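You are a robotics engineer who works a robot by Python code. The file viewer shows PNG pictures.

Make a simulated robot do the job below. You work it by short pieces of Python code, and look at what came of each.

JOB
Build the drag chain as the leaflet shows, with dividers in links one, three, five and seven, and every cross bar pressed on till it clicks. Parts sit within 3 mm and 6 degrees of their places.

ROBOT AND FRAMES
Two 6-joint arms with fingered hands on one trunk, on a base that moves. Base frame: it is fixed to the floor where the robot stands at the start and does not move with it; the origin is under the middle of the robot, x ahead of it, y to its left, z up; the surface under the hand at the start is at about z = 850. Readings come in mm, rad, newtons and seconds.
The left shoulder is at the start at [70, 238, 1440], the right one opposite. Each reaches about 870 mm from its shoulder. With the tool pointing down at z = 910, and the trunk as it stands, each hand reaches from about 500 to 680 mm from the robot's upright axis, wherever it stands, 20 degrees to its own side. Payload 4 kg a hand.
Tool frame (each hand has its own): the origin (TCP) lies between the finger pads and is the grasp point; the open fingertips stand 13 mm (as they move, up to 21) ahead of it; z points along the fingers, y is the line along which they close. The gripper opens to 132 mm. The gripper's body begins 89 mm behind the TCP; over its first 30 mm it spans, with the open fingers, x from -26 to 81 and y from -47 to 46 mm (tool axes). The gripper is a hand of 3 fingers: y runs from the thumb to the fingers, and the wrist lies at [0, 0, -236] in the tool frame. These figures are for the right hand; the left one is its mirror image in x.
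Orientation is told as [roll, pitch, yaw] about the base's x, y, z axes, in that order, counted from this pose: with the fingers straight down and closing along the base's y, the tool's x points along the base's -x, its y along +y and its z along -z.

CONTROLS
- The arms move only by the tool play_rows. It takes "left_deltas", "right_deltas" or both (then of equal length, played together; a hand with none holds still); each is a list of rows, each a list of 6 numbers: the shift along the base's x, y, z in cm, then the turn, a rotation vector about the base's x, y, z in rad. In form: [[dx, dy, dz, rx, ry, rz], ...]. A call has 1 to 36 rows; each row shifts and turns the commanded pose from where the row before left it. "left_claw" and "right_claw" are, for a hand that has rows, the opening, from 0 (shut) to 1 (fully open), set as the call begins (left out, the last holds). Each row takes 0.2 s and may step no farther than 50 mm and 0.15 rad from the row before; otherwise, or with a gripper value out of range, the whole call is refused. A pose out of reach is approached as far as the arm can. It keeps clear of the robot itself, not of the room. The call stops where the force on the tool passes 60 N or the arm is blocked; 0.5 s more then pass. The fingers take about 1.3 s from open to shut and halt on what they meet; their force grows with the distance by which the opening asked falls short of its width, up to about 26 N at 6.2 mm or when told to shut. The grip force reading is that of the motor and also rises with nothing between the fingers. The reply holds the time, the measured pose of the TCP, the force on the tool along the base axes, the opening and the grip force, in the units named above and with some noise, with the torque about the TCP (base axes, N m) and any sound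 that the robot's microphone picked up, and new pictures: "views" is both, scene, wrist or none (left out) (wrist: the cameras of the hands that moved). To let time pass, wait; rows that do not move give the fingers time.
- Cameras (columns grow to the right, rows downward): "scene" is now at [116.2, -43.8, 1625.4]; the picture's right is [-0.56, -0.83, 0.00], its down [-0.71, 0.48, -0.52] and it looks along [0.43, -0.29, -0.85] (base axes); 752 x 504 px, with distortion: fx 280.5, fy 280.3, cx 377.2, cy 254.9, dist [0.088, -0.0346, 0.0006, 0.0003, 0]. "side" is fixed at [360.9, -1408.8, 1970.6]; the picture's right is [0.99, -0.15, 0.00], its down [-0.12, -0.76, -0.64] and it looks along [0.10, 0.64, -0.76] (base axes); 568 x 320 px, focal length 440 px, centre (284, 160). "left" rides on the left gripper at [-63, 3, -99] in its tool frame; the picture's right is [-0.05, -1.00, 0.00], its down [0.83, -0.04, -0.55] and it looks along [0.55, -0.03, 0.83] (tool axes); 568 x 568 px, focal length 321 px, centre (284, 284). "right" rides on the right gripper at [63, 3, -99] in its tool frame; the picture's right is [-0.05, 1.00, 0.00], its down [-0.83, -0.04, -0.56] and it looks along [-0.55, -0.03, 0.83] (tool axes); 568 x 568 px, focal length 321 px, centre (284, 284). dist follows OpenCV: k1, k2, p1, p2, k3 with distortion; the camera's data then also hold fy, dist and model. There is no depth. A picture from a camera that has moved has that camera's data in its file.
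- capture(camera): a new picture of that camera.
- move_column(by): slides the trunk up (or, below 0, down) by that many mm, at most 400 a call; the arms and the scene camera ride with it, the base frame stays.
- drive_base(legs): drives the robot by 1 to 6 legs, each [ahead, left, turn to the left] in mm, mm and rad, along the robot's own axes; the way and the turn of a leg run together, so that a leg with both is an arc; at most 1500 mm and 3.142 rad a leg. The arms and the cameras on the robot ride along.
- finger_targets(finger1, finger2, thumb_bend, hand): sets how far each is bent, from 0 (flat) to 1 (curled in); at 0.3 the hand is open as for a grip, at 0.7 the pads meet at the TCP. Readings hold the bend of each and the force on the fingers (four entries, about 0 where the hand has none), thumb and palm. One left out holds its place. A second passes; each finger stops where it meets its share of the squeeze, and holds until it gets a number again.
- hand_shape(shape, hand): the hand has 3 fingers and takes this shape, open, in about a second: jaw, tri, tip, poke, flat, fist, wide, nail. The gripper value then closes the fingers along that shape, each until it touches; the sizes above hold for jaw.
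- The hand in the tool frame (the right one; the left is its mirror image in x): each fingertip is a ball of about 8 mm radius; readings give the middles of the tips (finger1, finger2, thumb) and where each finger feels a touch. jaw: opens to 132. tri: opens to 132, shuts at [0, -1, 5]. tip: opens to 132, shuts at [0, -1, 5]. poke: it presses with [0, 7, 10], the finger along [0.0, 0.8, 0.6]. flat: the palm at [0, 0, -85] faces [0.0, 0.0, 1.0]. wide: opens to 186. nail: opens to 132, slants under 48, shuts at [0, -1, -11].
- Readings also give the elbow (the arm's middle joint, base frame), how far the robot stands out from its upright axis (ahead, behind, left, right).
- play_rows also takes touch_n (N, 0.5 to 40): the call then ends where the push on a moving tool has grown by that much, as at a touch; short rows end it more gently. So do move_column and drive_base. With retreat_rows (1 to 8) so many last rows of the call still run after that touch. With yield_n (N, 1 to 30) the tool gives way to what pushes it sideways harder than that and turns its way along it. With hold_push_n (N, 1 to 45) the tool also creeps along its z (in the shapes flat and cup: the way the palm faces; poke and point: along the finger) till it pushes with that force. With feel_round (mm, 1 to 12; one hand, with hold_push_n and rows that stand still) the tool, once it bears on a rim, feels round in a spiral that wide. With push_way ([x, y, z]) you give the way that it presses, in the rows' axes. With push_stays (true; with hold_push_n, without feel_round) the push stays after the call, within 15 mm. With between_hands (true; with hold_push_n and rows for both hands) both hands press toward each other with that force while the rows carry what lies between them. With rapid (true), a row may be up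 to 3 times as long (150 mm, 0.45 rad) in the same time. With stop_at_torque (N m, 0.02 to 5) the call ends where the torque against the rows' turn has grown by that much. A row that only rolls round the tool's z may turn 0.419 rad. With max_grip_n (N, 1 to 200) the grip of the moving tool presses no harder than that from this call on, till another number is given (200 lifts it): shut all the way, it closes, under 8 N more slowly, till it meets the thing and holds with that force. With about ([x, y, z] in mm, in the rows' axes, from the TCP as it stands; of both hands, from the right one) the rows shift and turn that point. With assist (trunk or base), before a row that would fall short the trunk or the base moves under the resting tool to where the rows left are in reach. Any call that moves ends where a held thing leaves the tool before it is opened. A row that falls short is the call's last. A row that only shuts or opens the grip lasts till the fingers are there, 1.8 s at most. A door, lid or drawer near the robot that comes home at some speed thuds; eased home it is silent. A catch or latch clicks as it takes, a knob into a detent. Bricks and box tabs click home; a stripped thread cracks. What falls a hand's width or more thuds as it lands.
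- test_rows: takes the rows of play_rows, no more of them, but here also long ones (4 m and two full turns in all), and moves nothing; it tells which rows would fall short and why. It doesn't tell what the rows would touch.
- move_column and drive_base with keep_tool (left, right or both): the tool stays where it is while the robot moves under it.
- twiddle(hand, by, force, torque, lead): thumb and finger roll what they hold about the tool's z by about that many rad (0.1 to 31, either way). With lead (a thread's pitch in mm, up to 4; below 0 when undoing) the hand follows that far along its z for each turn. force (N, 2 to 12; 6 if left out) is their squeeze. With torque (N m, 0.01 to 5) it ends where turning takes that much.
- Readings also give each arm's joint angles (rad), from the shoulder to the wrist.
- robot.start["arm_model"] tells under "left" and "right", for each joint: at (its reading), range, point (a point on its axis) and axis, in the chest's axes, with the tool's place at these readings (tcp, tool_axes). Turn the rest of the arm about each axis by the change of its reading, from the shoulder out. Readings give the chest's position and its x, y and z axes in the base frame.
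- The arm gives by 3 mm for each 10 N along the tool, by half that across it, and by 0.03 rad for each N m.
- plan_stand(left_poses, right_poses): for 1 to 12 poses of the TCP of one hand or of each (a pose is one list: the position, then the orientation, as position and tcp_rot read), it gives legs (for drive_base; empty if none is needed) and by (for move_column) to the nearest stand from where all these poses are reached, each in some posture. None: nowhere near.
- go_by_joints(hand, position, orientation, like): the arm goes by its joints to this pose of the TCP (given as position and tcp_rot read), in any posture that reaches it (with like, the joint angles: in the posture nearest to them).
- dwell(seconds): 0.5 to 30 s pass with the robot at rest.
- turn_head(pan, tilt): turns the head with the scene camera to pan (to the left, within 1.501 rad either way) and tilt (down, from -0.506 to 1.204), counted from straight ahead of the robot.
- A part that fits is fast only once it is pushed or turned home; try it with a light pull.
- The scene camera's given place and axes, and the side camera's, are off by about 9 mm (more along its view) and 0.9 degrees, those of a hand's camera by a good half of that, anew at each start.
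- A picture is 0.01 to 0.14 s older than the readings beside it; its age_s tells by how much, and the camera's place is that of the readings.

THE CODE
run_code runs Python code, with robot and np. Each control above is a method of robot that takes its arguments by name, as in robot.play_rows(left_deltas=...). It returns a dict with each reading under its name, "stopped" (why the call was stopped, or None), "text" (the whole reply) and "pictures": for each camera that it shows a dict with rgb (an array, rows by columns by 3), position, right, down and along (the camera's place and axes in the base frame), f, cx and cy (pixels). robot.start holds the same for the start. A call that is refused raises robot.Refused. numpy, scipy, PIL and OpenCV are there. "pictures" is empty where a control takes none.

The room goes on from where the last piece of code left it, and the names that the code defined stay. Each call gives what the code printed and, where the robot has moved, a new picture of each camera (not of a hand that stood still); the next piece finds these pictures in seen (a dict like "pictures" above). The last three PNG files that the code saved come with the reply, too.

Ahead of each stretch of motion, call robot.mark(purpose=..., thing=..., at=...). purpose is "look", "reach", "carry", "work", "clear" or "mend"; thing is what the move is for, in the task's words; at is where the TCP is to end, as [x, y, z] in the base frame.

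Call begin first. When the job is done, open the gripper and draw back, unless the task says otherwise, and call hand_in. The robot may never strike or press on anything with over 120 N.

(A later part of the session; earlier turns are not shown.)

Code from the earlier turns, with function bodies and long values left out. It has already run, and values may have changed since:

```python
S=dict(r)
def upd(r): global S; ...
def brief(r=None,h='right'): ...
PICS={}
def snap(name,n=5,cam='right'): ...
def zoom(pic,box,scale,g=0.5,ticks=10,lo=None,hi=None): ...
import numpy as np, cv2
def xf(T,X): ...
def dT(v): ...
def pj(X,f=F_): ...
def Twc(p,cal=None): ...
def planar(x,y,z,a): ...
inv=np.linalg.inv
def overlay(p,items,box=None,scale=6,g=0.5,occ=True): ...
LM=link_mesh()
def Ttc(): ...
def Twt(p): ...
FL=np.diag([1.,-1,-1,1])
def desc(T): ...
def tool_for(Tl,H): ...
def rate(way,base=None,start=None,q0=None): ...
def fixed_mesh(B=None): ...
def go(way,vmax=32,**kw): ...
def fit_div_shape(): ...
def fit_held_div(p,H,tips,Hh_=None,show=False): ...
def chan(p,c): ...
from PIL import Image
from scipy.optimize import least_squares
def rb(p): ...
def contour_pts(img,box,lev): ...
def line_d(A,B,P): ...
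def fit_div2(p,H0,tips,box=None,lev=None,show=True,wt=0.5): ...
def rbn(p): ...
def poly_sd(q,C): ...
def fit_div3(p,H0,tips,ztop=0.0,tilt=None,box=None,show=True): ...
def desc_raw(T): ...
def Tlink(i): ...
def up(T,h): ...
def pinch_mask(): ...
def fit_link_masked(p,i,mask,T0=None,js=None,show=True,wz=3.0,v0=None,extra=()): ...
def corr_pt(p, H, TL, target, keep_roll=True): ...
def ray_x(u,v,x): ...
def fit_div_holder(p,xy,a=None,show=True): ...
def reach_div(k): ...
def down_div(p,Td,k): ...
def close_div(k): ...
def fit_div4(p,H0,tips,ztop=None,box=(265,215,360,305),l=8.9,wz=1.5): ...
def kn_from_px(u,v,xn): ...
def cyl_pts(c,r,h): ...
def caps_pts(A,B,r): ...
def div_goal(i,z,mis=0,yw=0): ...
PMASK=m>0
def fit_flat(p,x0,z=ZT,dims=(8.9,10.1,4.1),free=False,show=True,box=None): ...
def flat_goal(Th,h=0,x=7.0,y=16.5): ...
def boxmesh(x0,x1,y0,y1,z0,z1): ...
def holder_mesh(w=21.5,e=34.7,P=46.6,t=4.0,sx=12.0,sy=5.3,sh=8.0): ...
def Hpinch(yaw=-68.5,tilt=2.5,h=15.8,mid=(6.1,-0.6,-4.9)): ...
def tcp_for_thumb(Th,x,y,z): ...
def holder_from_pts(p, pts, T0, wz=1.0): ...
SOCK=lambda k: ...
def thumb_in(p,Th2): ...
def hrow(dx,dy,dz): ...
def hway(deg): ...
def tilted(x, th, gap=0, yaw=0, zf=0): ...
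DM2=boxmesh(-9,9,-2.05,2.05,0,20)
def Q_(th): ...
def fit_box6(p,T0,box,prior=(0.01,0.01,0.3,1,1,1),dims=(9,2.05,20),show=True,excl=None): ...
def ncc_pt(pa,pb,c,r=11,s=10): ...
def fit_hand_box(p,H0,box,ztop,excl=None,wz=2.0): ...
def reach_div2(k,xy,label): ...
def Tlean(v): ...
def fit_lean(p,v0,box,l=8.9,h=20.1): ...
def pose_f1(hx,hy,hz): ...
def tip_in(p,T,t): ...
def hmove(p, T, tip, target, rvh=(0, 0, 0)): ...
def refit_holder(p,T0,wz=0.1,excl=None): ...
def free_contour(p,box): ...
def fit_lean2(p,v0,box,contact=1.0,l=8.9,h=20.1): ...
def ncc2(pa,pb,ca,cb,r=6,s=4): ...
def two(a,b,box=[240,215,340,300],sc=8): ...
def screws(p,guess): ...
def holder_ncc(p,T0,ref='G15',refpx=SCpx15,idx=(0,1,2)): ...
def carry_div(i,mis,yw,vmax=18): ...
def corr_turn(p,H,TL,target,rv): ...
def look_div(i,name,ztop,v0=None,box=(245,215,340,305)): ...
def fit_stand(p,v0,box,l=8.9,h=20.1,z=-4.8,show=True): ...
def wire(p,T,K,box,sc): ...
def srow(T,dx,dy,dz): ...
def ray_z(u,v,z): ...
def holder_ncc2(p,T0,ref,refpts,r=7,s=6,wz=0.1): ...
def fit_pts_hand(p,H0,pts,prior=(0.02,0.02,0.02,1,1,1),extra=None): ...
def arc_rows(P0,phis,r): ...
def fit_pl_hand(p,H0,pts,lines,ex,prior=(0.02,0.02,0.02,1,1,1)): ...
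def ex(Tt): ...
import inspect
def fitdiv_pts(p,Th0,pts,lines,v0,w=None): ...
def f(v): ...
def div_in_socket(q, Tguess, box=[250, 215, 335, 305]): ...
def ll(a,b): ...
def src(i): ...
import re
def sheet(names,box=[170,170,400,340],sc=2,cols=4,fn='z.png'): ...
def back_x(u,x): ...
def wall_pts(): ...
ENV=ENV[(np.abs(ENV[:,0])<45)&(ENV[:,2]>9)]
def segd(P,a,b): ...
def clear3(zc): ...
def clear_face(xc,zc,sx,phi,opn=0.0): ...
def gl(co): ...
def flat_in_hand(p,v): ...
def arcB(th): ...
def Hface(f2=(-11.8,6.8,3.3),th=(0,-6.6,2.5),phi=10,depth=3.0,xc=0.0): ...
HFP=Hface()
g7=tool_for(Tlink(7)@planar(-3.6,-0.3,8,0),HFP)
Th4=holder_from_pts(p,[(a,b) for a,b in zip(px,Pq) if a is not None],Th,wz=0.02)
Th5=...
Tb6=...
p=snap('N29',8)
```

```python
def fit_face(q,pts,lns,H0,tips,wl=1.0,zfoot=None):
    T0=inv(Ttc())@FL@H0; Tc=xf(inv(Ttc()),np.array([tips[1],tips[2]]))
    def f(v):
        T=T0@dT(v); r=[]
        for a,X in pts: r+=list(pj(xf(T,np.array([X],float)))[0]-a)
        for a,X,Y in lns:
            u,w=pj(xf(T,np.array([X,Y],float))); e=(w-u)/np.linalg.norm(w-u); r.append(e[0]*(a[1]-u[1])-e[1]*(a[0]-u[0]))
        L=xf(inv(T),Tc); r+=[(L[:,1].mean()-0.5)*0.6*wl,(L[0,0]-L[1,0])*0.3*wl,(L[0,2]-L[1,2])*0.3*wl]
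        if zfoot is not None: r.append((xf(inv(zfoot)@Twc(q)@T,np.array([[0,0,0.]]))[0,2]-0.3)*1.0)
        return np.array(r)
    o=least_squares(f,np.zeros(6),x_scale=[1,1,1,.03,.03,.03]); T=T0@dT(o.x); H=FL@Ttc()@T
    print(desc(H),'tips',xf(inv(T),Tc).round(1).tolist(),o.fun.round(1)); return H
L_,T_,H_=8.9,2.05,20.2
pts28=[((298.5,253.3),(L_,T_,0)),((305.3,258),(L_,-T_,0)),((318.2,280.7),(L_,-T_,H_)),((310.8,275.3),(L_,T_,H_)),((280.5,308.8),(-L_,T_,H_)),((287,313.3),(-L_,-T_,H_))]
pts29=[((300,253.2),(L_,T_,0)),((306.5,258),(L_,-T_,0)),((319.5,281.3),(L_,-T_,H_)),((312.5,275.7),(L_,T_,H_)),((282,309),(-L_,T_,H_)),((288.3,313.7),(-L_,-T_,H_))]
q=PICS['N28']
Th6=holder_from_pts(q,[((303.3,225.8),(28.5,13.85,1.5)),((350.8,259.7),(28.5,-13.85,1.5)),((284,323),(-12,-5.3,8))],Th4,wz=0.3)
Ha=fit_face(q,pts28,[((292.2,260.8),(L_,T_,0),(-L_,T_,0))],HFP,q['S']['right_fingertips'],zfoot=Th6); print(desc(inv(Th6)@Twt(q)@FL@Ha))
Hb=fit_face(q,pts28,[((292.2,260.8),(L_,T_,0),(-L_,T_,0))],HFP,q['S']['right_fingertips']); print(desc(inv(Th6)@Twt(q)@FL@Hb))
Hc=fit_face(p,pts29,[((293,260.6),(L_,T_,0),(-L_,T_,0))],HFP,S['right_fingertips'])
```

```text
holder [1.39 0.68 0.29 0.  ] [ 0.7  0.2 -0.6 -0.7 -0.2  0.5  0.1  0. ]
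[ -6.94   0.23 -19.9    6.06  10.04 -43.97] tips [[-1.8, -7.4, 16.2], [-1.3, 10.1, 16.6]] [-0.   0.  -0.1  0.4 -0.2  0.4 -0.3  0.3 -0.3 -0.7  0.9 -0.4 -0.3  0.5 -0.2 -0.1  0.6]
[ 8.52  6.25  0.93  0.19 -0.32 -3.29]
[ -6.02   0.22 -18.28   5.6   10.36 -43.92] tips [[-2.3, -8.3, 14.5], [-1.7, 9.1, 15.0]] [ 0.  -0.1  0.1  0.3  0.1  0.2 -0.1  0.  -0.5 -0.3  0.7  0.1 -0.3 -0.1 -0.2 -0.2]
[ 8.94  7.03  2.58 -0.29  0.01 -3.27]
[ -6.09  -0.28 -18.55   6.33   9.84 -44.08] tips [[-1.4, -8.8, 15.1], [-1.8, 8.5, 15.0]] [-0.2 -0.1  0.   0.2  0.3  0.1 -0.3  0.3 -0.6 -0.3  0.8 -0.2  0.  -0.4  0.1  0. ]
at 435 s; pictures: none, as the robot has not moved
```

```python
Hd=Hc.copy(); cam_h=(FL@Ttc())[:3,3]; ray=(Hd[:3,3]-cam_h)/np.linalg.norm(Hd[:3,3]-cam_h); Hd[:3,3]+=ray*0.7
print(desc(Hd),xf(inv(Hd)@FL,np.array(S['right_fingertips'][1:])).round(1))
Image.fromarray(zoom(p,[195,255,400,360],9,0.5).astype(np.uint8)).save('z.png')
kt=back_x((238,289),10.5)[0]*[0,1,1]; kf=back_x((361,306),-2.5)[0]*[0,1,1]+[-12,0,0]; print(kt,kf)
def clr(Td,opn=0):
    M=Td@inv(Hd)@FL; f0,t0=np.array(S['right_fingertips'][1:]); o=np.array([0,opn,0])
    F=xf(M,np.array([f0+o,kf+o*0.7])); T_t=xf(M,np.array([t0-o,kt-o*0.7]))
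    return round(segd(ENV,*F)-8,1),round(segd(ENV,*T_t)-9,1)
for pitch in (-4,0,4):
  for roll in (-4,0,4):
    print(pitch,roll,[(z,clr(planar(0,0,z,0)@dT([0,0,0,np.deg2rad(roll),np.deg2rad(pitch),0]))) for z in (8,9,10,11)],clr(planar(0,0,10,0)@dT([0,0,0,np.deg2rad(roll),np.deg2rad(pitch),0]),3.2))
```

```text
[ -6.46  -0.27 -19.15   6.33   9.84 -44.08] [[-1.3 -8.4 15.7]
 [-1.7  8.8 15.6]]
[  0.   -15.86 -17.81] [-12.    24.9  -12.33]
-4 -4 [(8, (4.2, -4.5)), (9, (4.5, -3.9)), (10, (4.9, -3.2)), (11, (5.2, -2.6))] (3.2, -5.3)
-4 0 [(8, (2.6, -2.5)), (9, (3.0, -1.9)), (10, (3.5, -1.3)), (11, (3.9, -0.7))] (1.8, -3.4)
-4 4 [(8, (1.0, -0.5)), (9, (1.5, 0.0)), (10, (2.0, 0.6)), (11, (2.5, 1.1))] (0.3, -1.6)
0 -4 [(8, (4.2, -3.8)), (9, (4.5, -3.1)), (10, (4.9, -2.5)), (11, (5.3, -1.8))] (3.1, -4.8)
0 0 [(8, (2.5, -1.9)), (9, (3.0, -1.3)), (10, (3.5, -0.6)), (11, (3.9, -0.0))] (1.6, -2.9)
0 4 [(8, (0.9, 0.1)), (9, (1.5, 0.6)), (10, (2.0, 1.2)), (11, (2.5, 1.8))] (0.1, -1.1)
4 -4 [(8, (3.2, -2.7)), (9, (3.7, -2.1)), (10, (4.3, -1.4)), (11, (4.8, -0.7))] (2.3, -3.8)
4 0 [(8, (1.4, -1.0)), (9, (2.0, -0.3)), (10, (2.6, 0.3)), (11, (3.1, 0.9))] (0.6, -2.1)
4 4 [(8, (-0.4, 0.9)), (9, (0.3, 1.4)), (10, (0.9, 2.0)), (11, (1.5, 2.6))] (-1.1, -0.4)
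at 435 s; pictures: z.png
```

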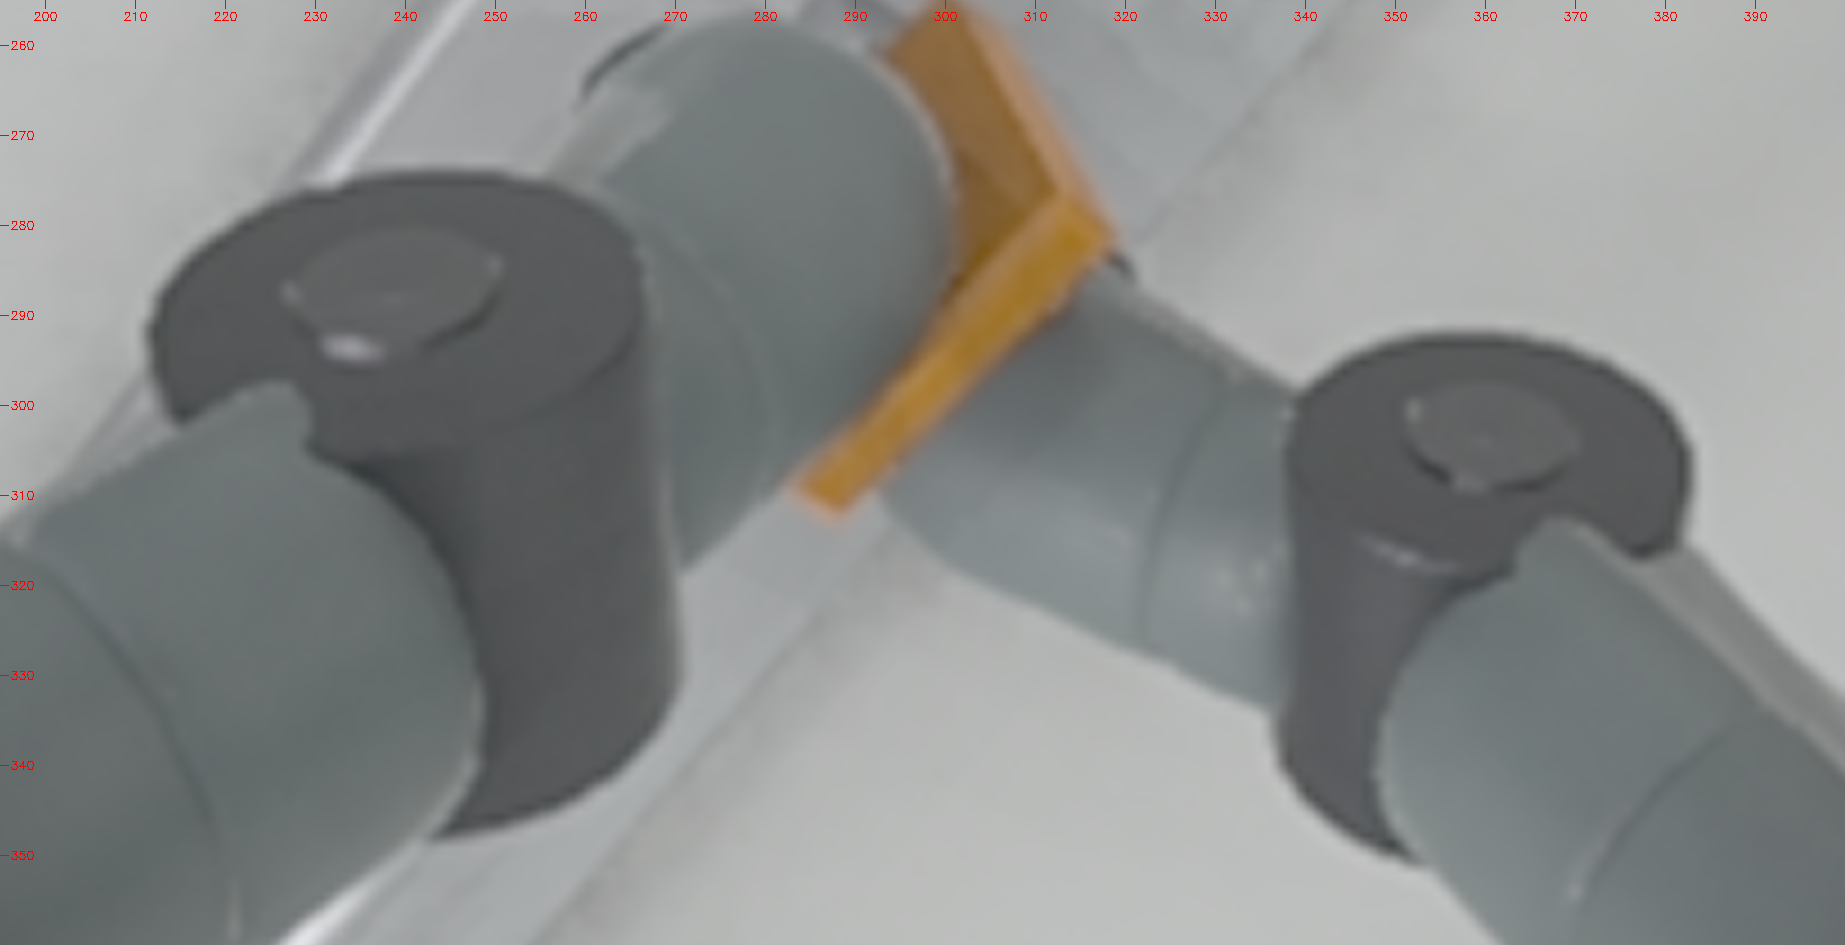

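```python
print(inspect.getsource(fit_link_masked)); print(type(PMASK), getattr(PMASK,'shape',None), getattr(PMASK,'dtype',None))
PF=np.array([(255,262),(280,252),(302,248),(323,280),(340,292),(350,287),(377,290),(387,312),(415,344),(445,343),(470,368),(480,395),(488,345),(501,312),(495,285),(484,240),(500,218),(530,216),(568,240),(568,568),(403,568),(393,400),(383,387),(350,355),(333,340),(295,321),(283,318),(274,326),(274,344),(246,354),(202,392),(191,412),(187,480),(180,568),(28,568),(66,470),(98,375),(95,350),(118,320),(165,318),(178,318),(206,299),(208,281),(235,270),(254,270)],np.int32)
FM=np.zeros((568,568),np.uint8); cv2.fillPoly(FM,[PF],1)
def goal7(z,roll=2,pitch=3.5,yw=-3): return planar(0,0,z,np.deg2rad(yw))@dT([0,0,0,np.deg2rad(roll),np.deg2rad(pitch),0])
TL7=Tlink(7)@planar(-3.6,-0.3,0,0)
g7=tool_for(TL7@goal7(9),Hd); gh=g7+[0,0,19,0,0,0]; print(g7.round(3))
p0=np.r_[S['right_position'],S['right_tcp_rot']]; dv=gh[:2]-p0[:2]; dv/=np.linalg.norm(dv)
way=[np.r_[p0[:2]+dv*30,910,p0[3:]*0.8+gh[3:]*0.2],np.r_[gh[:2]-dv*20,912,gh[3:]],gh]
print(rate(way))
```

```text
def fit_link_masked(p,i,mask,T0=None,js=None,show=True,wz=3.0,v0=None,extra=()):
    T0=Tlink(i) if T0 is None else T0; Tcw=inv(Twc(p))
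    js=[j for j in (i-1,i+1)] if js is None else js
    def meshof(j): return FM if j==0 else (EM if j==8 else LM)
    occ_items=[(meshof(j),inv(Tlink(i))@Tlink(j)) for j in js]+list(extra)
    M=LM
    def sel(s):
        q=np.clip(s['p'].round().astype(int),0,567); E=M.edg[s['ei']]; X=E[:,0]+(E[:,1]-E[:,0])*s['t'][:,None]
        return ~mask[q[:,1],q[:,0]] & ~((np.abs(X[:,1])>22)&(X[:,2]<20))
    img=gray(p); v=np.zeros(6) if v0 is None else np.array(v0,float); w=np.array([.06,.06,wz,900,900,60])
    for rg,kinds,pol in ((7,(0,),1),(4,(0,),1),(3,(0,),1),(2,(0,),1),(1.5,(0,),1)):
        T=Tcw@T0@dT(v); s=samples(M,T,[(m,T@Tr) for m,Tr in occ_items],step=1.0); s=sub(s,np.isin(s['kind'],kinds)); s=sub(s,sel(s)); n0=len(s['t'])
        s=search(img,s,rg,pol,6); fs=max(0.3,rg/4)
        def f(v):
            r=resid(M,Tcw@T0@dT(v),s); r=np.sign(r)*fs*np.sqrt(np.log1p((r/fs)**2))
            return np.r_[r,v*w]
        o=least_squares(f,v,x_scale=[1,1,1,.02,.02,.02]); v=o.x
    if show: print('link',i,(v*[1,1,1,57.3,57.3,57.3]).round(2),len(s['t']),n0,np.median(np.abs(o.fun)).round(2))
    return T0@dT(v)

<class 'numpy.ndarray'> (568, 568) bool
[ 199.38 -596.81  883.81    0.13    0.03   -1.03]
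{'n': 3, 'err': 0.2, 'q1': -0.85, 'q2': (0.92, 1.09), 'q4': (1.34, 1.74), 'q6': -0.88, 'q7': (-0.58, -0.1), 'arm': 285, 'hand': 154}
at 435 s; pictures: none, as the robot has not moved
```

```python
FMASK=FM.astype(bool)
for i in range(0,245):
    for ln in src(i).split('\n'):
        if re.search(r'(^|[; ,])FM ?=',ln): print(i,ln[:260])
go(way,vmax=10,check=True); print(S['right_fingertips'],S['right_bend'],S.get('right_touch'))
p=snap('N30',8)
TL=fit_link_masked(p,7,FMASK,wz=0.7,v0=[-3.6,-0.3,0,0,0,0])
print('divider in link',desc(inv(TL)@Twt(p)@FL@Hd))
Image.fromarray(np.hstack([overlay(p,[(LM,TL)],box=[215,175,385,345],scale=6),zoom(p,[265,240,335,325],12)]).astype(np.uint8)).save('z.png')
```

```text
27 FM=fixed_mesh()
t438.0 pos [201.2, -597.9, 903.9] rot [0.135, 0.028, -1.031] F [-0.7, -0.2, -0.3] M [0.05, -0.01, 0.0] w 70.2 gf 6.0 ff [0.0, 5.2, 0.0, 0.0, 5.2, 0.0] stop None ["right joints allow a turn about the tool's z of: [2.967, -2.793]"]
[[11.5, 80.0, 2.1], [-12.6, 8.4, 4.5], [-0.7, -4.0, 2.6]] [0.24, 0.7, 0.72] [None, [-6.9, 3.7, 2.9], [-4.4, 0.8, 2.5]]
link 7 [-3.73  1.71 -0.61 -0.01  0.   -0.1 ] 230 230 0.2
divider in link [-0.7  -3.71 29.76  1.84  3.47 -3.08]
at 438 s; pictures: scene, right, side, z.png
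```

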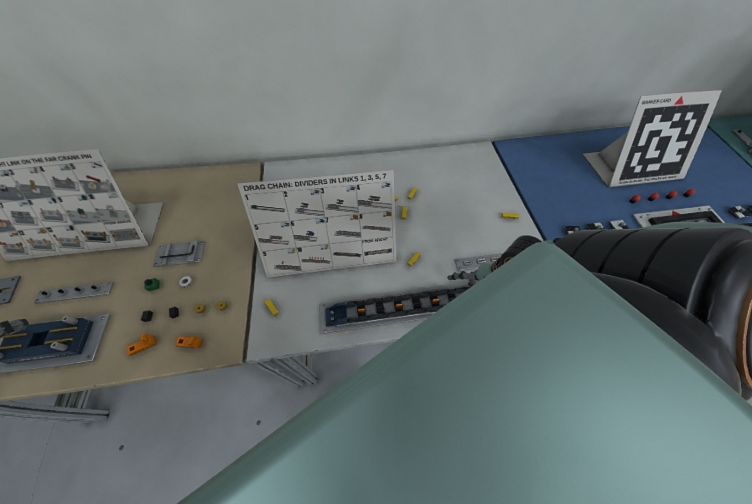

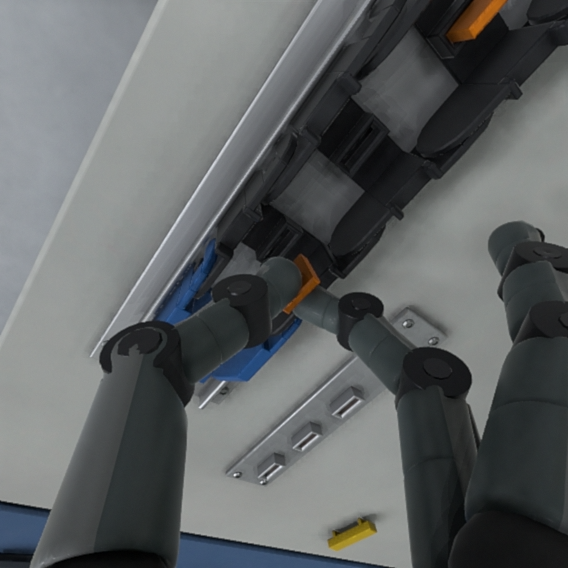

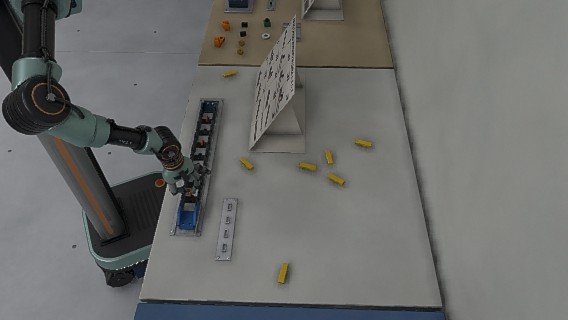

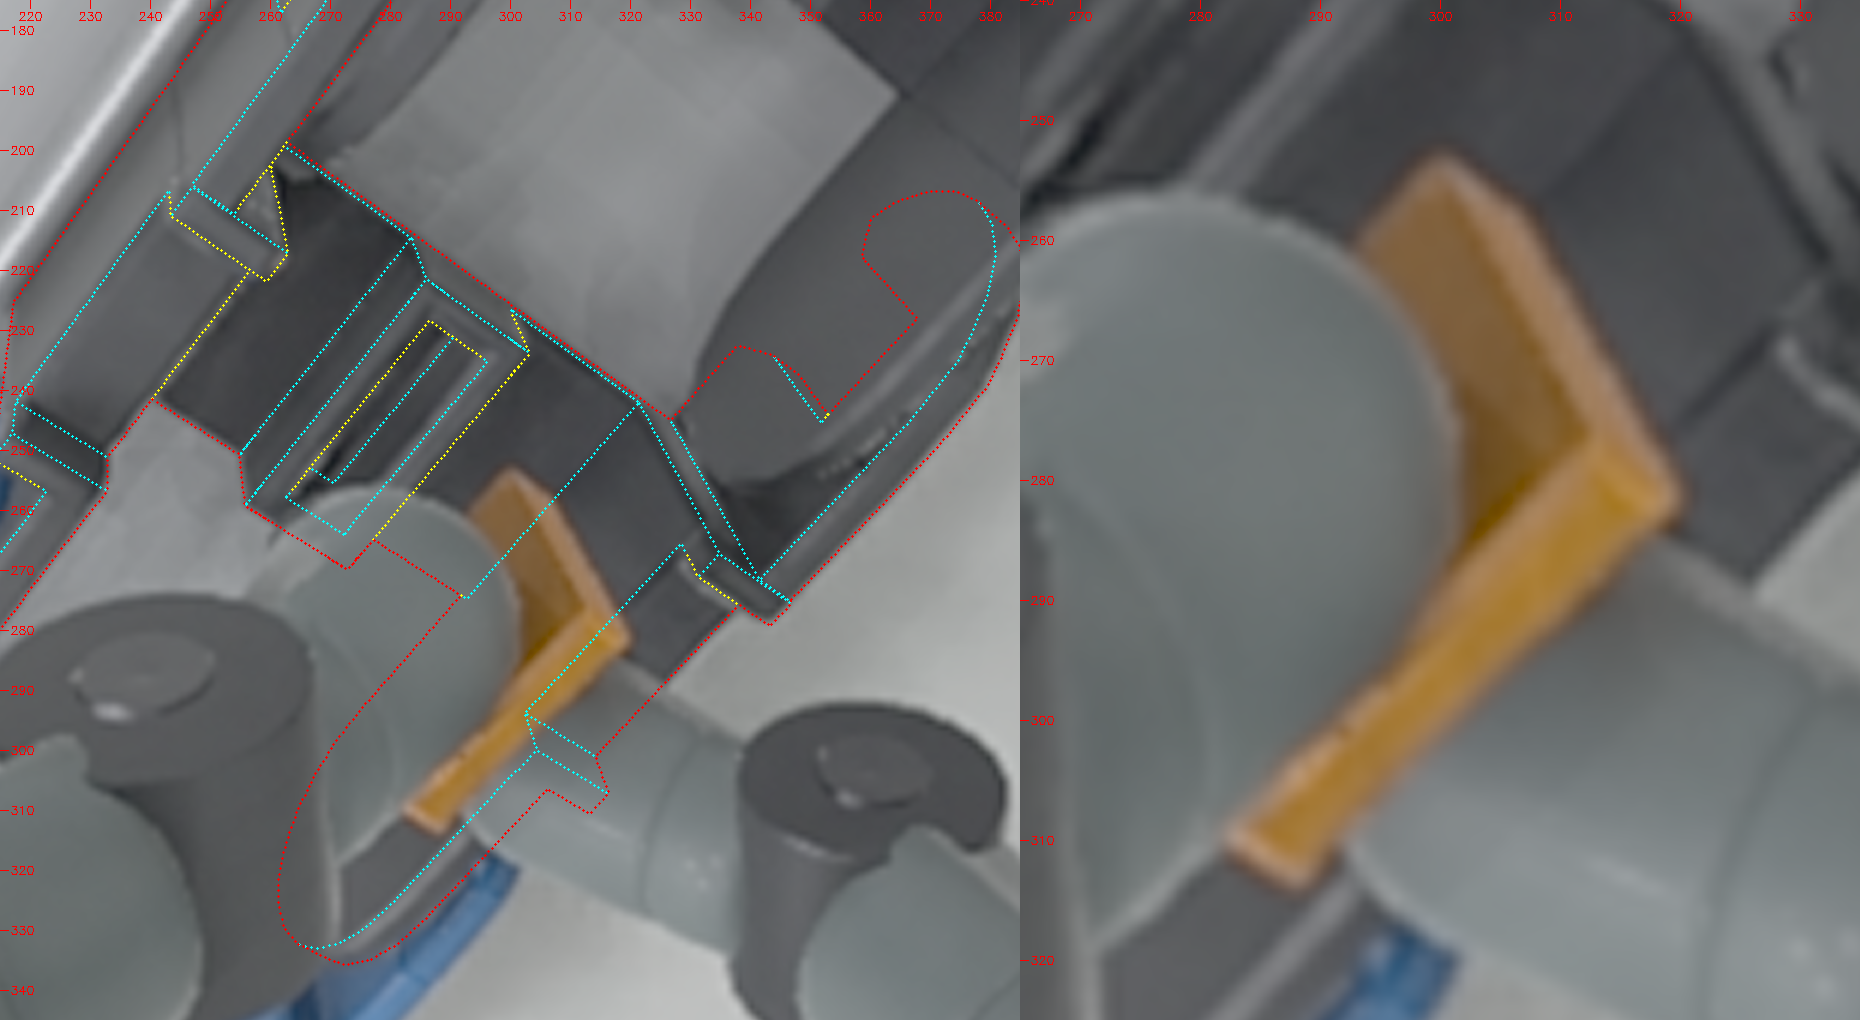

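```python
FM=fixed_mesh()
d=corr_pt(p,Hd,TL,[0,0,15]); print(d)
upd(robot.play_rows(right_deltas=[list(np.r_[d[:2]*0.06,d[2]*0.02,0,0,0]),list(np.r_[d[:2]*0.04,d[2]*0.03,0,0,0]),[0,0,d[2]*0.03,0,0,0],[0,0,d[2]*0.02,0,0,0]],touch_n=2.5)); brief()
p=snap('N31',8)
TL=fit_link_masked(p,7,FMASK,wz=0.7,v0=[-3.6,1.5,0,0,0,0])
print('divider in link',desc(inv(TL)@Twt(p)@FL@Hd))
Image.fromarray(np.hstack([overlay(p,[(LM,TL),(DM2,Twt(p)@FL@Hd)],box=[225,185,375,335],scale=6.8),zoom(p,[265,230,335,315],12)]).astype(np.uint8)).save('z.png')
```

```text
[ -3.51   1.38 -14.76]
t439.2 pos [195.7, -595.6, 888.8] rot [0.135, 0.028, -1.031] F [0.5, 0.1, 0.4] M [0.03, 0.06, 0.03] w 70.2 gf 5.2 ff [0.0, 5.2, 0.0, 0.0, 5.2, 0.1] stop None ["right joints allow a turn about the tool's z of: [3.142, -2.793]"]
link 7 [-4.47  1.19  1.05 -0.    0.    0.08] 141 141 0.2
divider in link [ 0.51  1.5  14.64  1.86  3.4  -3.26]
at 439 s; pictures: scene, right, side, z.png
```

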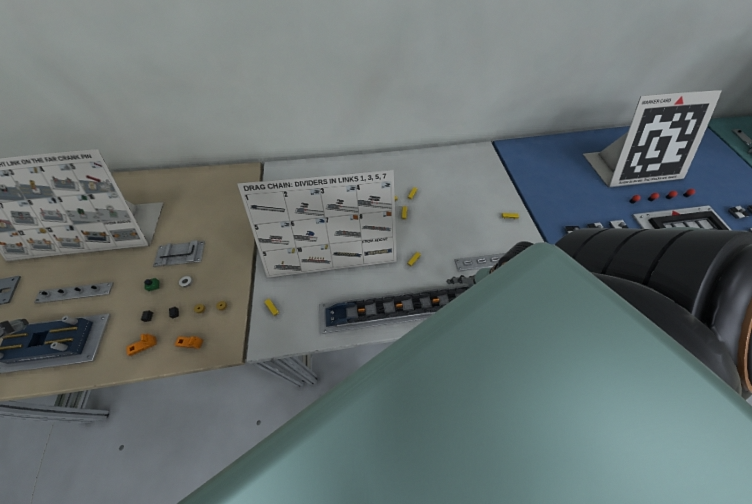

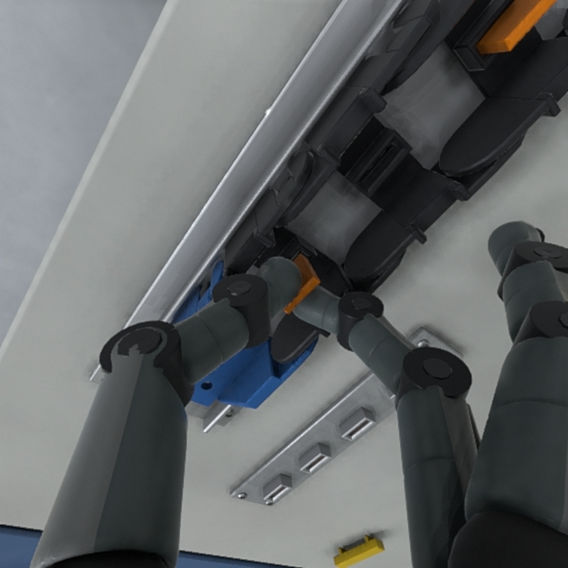

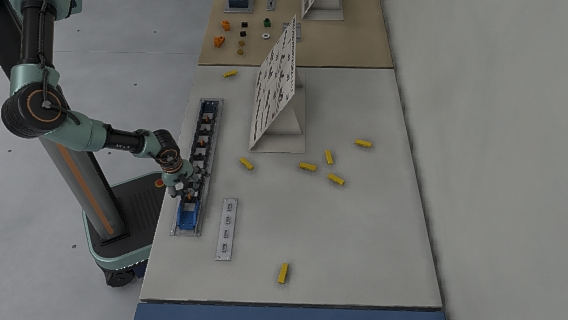

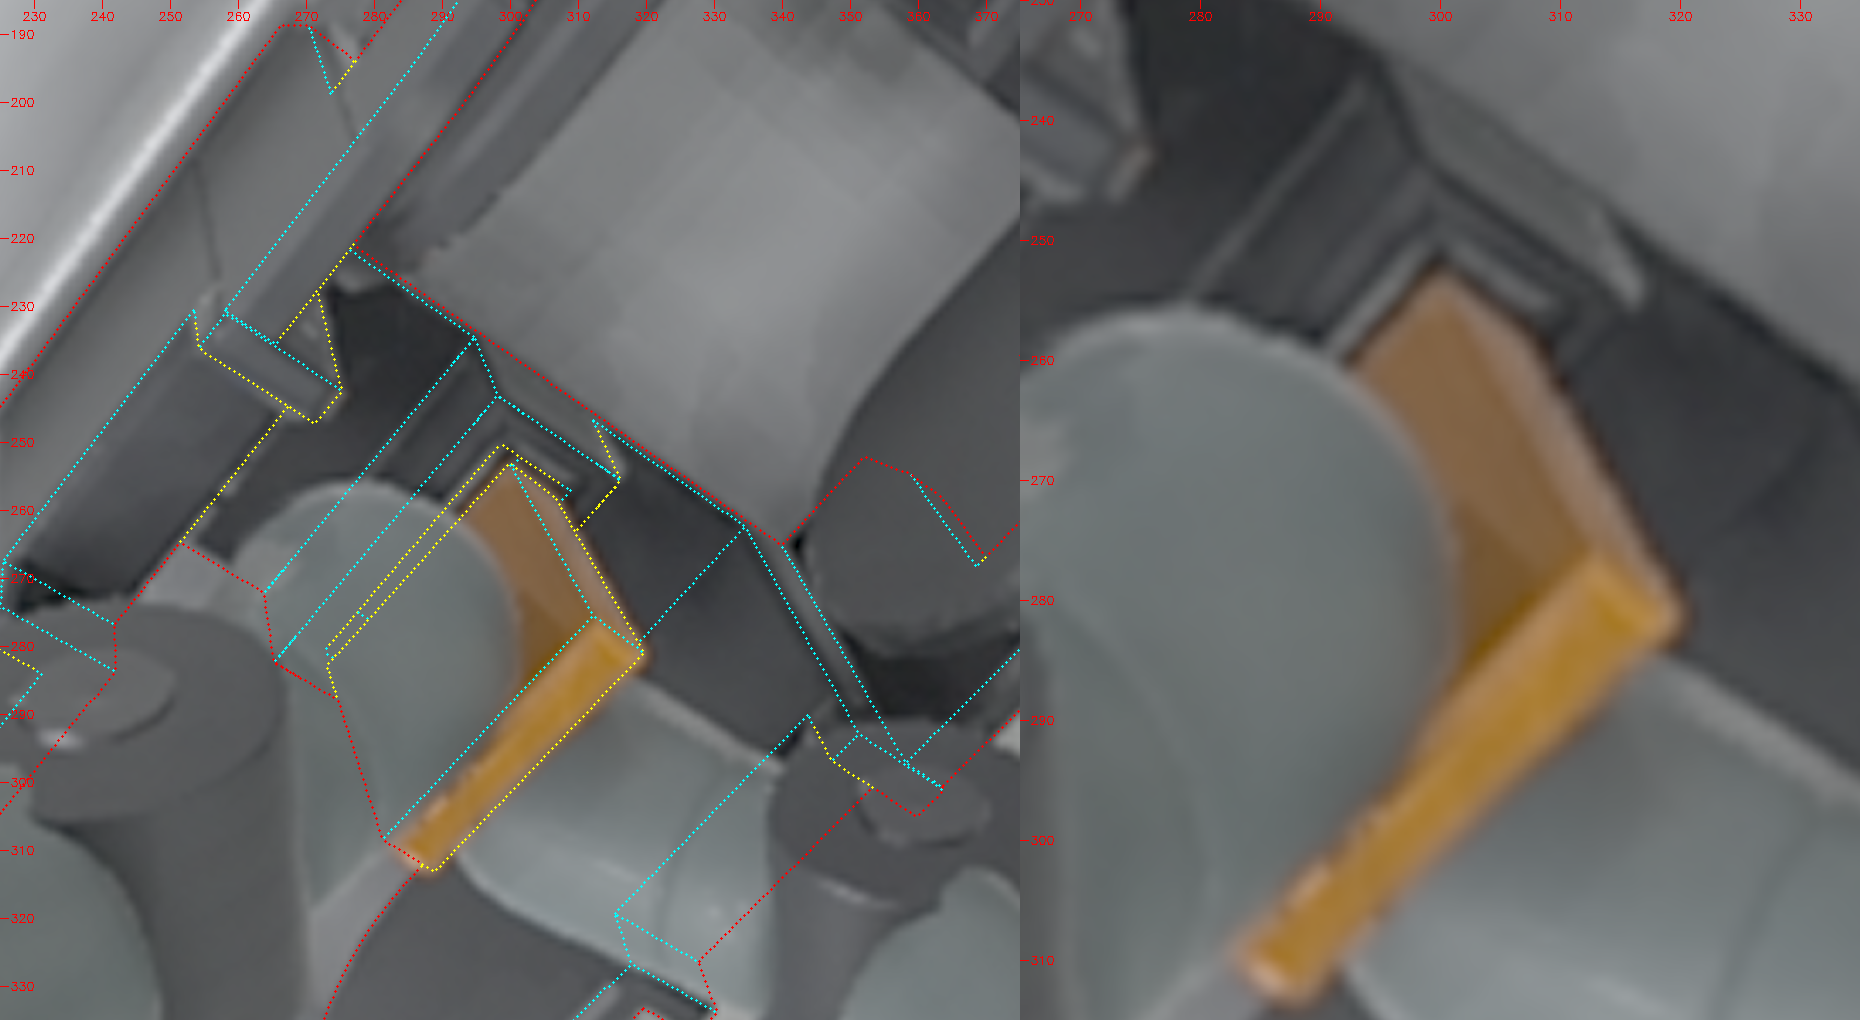

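```python
def lrow(TL,dx,dy,dz,rv=(0,0,0)): return list(np.r_[TL[:3,:3]@np.array([dx,dy,dz])/10,TL[:3,:3]@np.array(rv,float)])
upd(robot.play_rows(right_deltas=[lrow(TL,-0.4,-1.15,-1.2),lrow(TL,0,0,-1.4),lrow(TL,0,0,-1.2)],touch_n=2.5)); brief(); print(S['right_fingertips'],S.get('right_touch'))
def look7(name):
    p=snap(name,8)
    TL=fit_link_masked(p,7,FMASK,wz=0.7,v0=[-4.0,1.3,0,0,0,0])
    print('divider in link',desc(inv(TL)@Twt(p)@FL@Hd),[tip_in(p,TL,t_).tolist() for t_ in S['right_fingertips'][1:]])
    Image.fromarray(np.hstack([overlay(p,[(LM,TL),(DM2,Twt(p)@FL@Hd)],box=[255,225,345,325],scale=10.2),zoom(p,[265,235,335,320],12)]).astype(np.uint8)).save('z.png')
    return p,TL
p,TL=look7('N32')
```

```text
t440.1 pos [199.3, -597.5, 885.5] rot [0.133, 0.026, -1.033] F [0.3, 0.0, -0.5] M [0.02, 0.0, 0.01] w 70.2 gf 5.6 ff [0.0, 5.2, 0.0, 0.0, 5.2, 0.0] stop None ["right joints allow a turn about the tool's z of: [3.142, -2.793]"]
[[11.5, 80.0, 2.1], [-12.6, 8.4, 4.5], [-0.7, -4.0, 2.6]] [None, [-7.3, 3.9, 2.8], [-5.3, 0.2, 2.4]]
link 7 [-3.67  0.7   0.15 -0.    0.    0.03] 147 148 0.18
divider in link [-0.16 -0.49 11.14  1.9   3.46 -3.13] [[-1.0, -9.4, 26.6], [-0.4, 7.9, 27.1]]
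Traceback (most recent call last):
  File "code308", line 9, in <module>
    p,TL=look7('N32')
         ~~~~~^^^^^^^
  File "code308", line 7, in look7
    Image.fromarray(np.hstack([overlay(p,[(LM,TL),(DM2,Twt(p)@FL@Hd)],box=[255,225,345,325],scale=10.2),zoom(p,[265,235,335,320],12)]).astype(np.uint8)).save('z.png')
                    ~~~~~~~~~^^^^^^^^^^^^^^^^^^^^^^^^^^^^^^^^^^^^^^^^^^^^^^^^^^^^^^^^^^^^^^^^^^^^^^^^^^^^^^^^^^^^^^^^^^^^^^^^^^^^^^^^^
ValueError: all the input array dimensions except for the concatenation axis must match exactly, but along dimension 0, the array at index 0 has size 1019 and the array at index 1 has size 1020
at 440 s; pictures: scene, right, side
```

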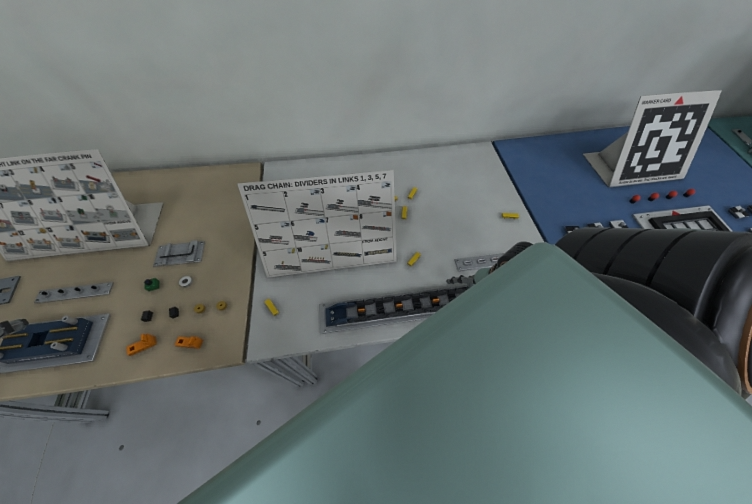

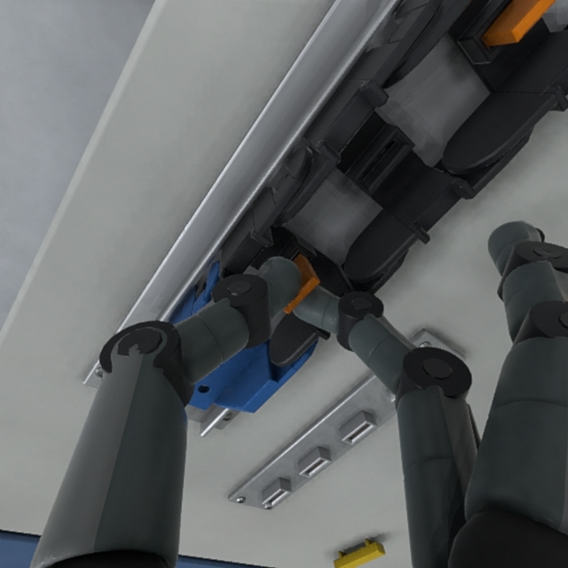

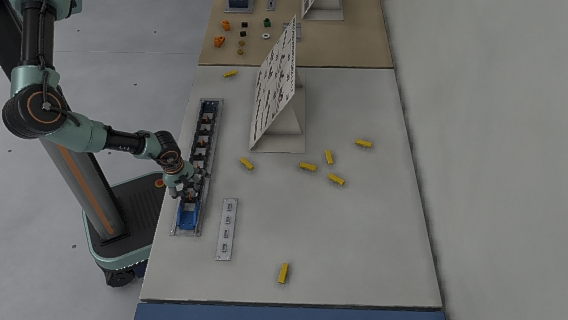

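```python
def look7(name):
    p=snap(name,8)
    TL=fit_link_masked(p,7,FMASK,wz=0.7,v0=[-4.0,1.0,0,0,0,0])
    print('divider in link',desc(inv(TL)@Twt(p)@FL@Hd),[tip_in(p,TL,t_).tolist() for t_ in S['right_fingertips'][1:]])
    Image.fromarray(np.hstack([overlay(p,[(LM,TL),(DM2,Twt(p)@FL@Hd)],box=[255,225,345,325],scale=10),zoom(p,[255,225,345,325],10)]).astype(np.uint8)).save('z.png')
    return p,TL
upd(robot.play_rows(right_deltas=[lrow(TL,0,0,-0.8)]*7,touch_n=3.0)); brief(); print(S['right_fingertips'],S.get('right_touch'))
p,TL=look7('N33')
```

```text
t442.1 pos [197.0, -596.3, 882.1] rot [0.136, 0.026, -1.034] F [0.8, -0.5, 1.3] M [-0.02, -0.01, -0.01] w 69.7 gf 5.6 ff [0.1, 5.6, 0.0, 0.0, 5.7, 0.1] stop stopped in row 7 (right hand): the force on the tool changed by as much as was asked; the commanded pose now lies on the row's line, as far along as the tool got ["right joints allow a turn about the tool's z of: [3.142, -2.793]", "stopped in row 7 (right hand): the force on the tool changed by as much as was asked; the commanded pose now lies on the row's line, as far along as the tool got"]
[[11.5, 80.0, 2.1], [-12.6, 8.4, 4.5], [-0.7, -4.0, 2.6]] [None, [-7.6, 8.0, 3.0], [-3.3, -3.2, 1.0]]
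link 7 [-4.23  0.6   0.18 -0.    0.    1.04] 162 163 0.19
divider in link [-0.14 -0.31  7.37  1.84  3.46 -4.25] [[-1.1, -9.2, 22.8], [-0.2, 8.1, 23.3]]
at 442 s; pictures: scene, right, side, z.png
```

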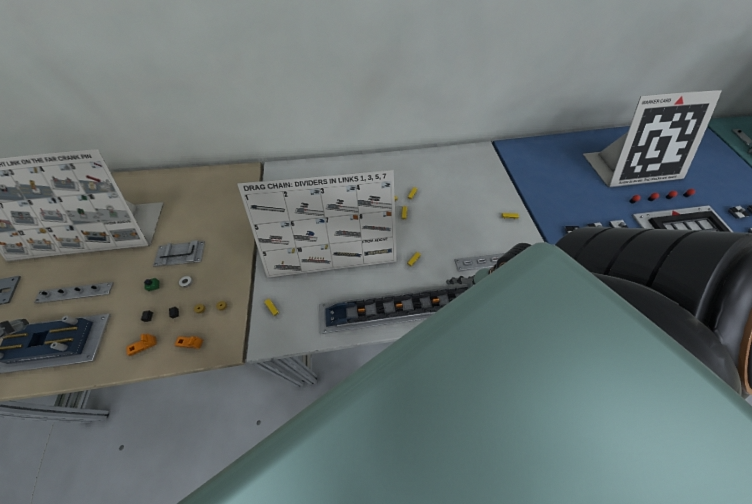

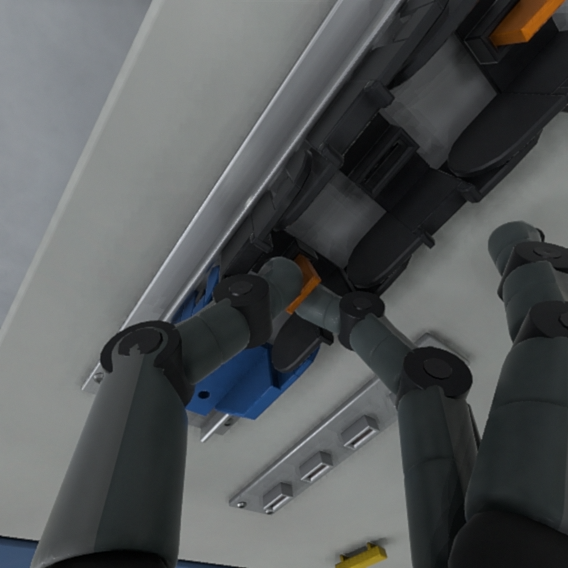

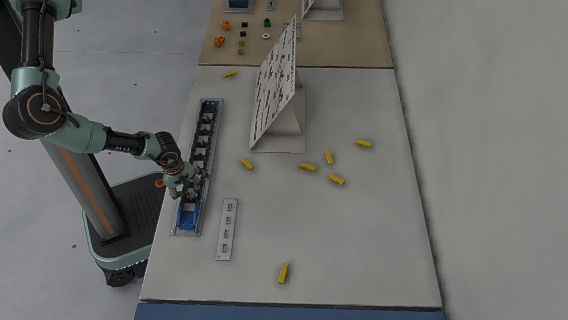

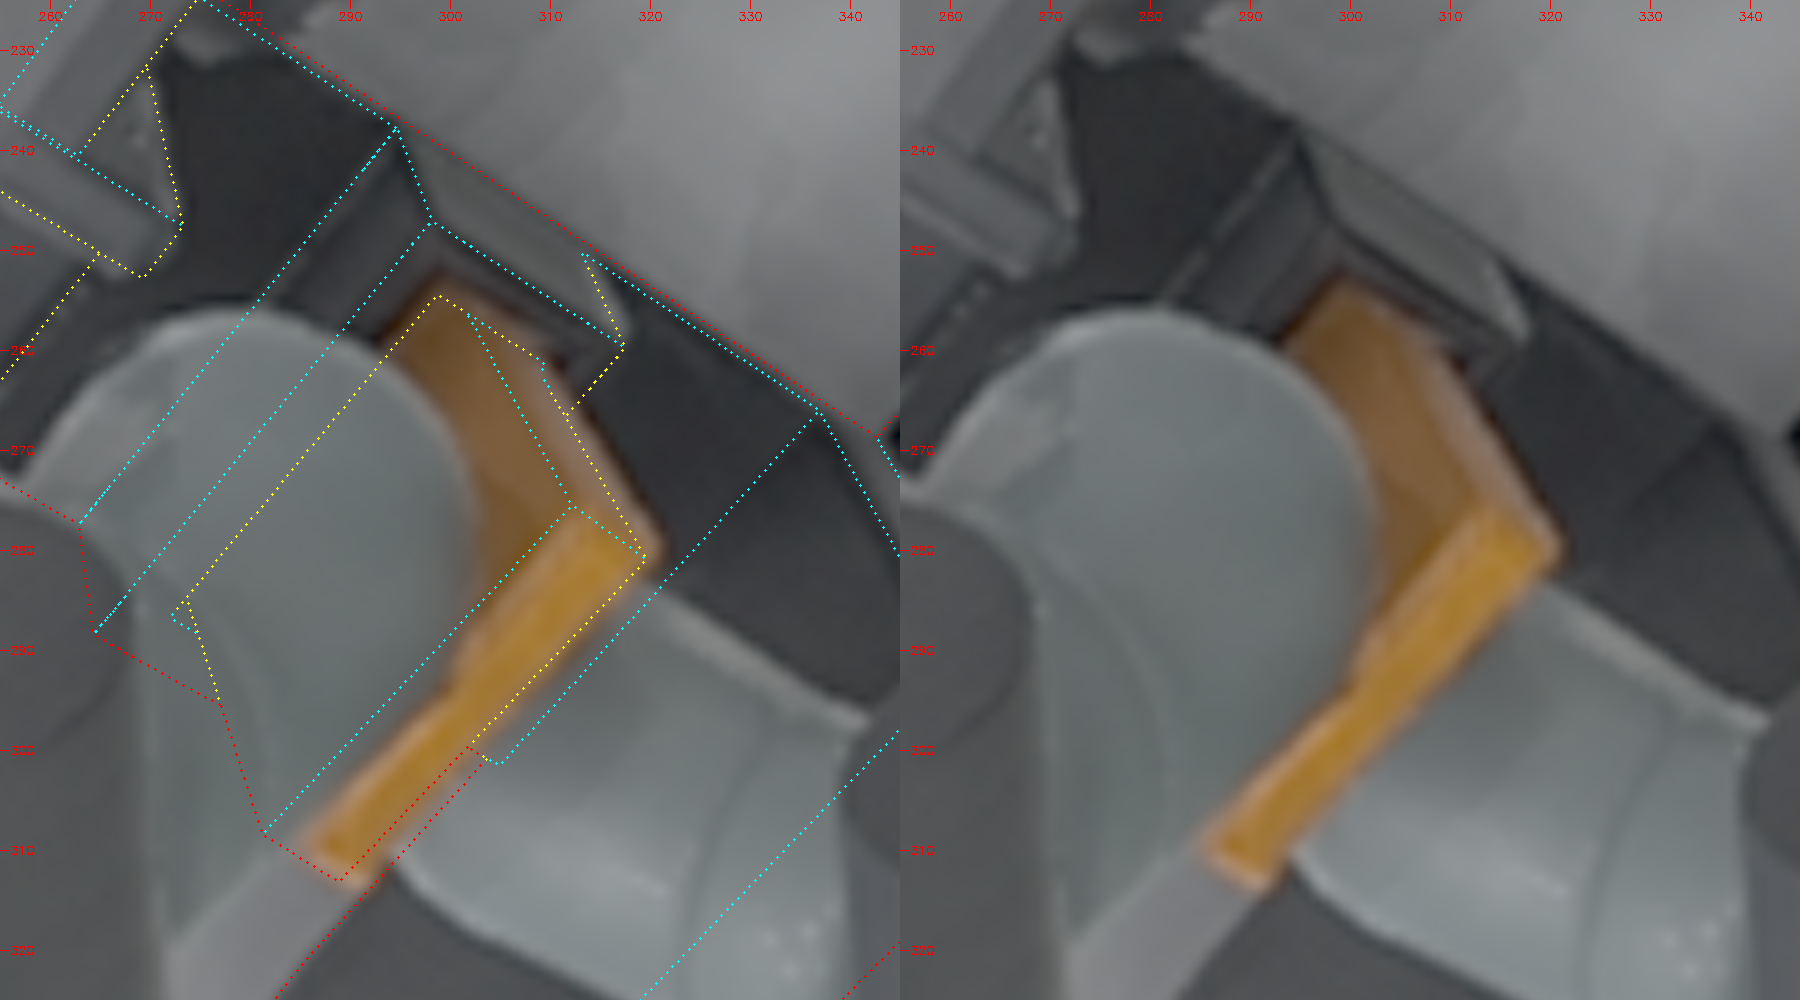

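```python
robot.mark(purpose='clear',thing='divider in link seven',at=[197,-596,910])
upd(robot.finger_targets(finger2=0.688,thumb_bend=0.705,hand='right')); brief(); print(S['right_fingertips'],S['right_bend'],S.get('right_touch'))
p,TL=look7('N34')
Image.fromarray(np.hstack([overlay(p,[(LM,TL),(DM2,TL@planar(0,0,3,0))],box=[255,225,345,325],scale=10),zoom(p,[255,225,345,325],10)]).astype(np.uint8)).save('z.png')
```

```text
t443.2 pos [200.2, -596.1, 883.0] rot [0.134, 0.023, -1.035] F [2.9, 0.6, 5.0] M [-0.02, -0.01, -0.17] w 73.6 gf 6.2 ff [0.1, 5.0, 0.0, 0.0, 6.8, 0.0] stop None []
[[11.5, 80.0, 2.1], [-11.5, 9.8, 3.4], [0.2, -7.6, 3.4]] [0.24, 0.7, 0.71] [None, [-12.4, 22.2, 2.6], [-1.2, -20.9, -1.2]]
link 7 [-3.39  1.82 -0.37 -0.    0.    0.99] 141 143 0.2
divider in link [ 1.77 -2.3   8.73  1.78  3.39 -4.33] [[2.4, -11.4, 25.5], [0.1, 9.3, 23.4]]
at 443 s; pictures: scene, right, side, z.png
```

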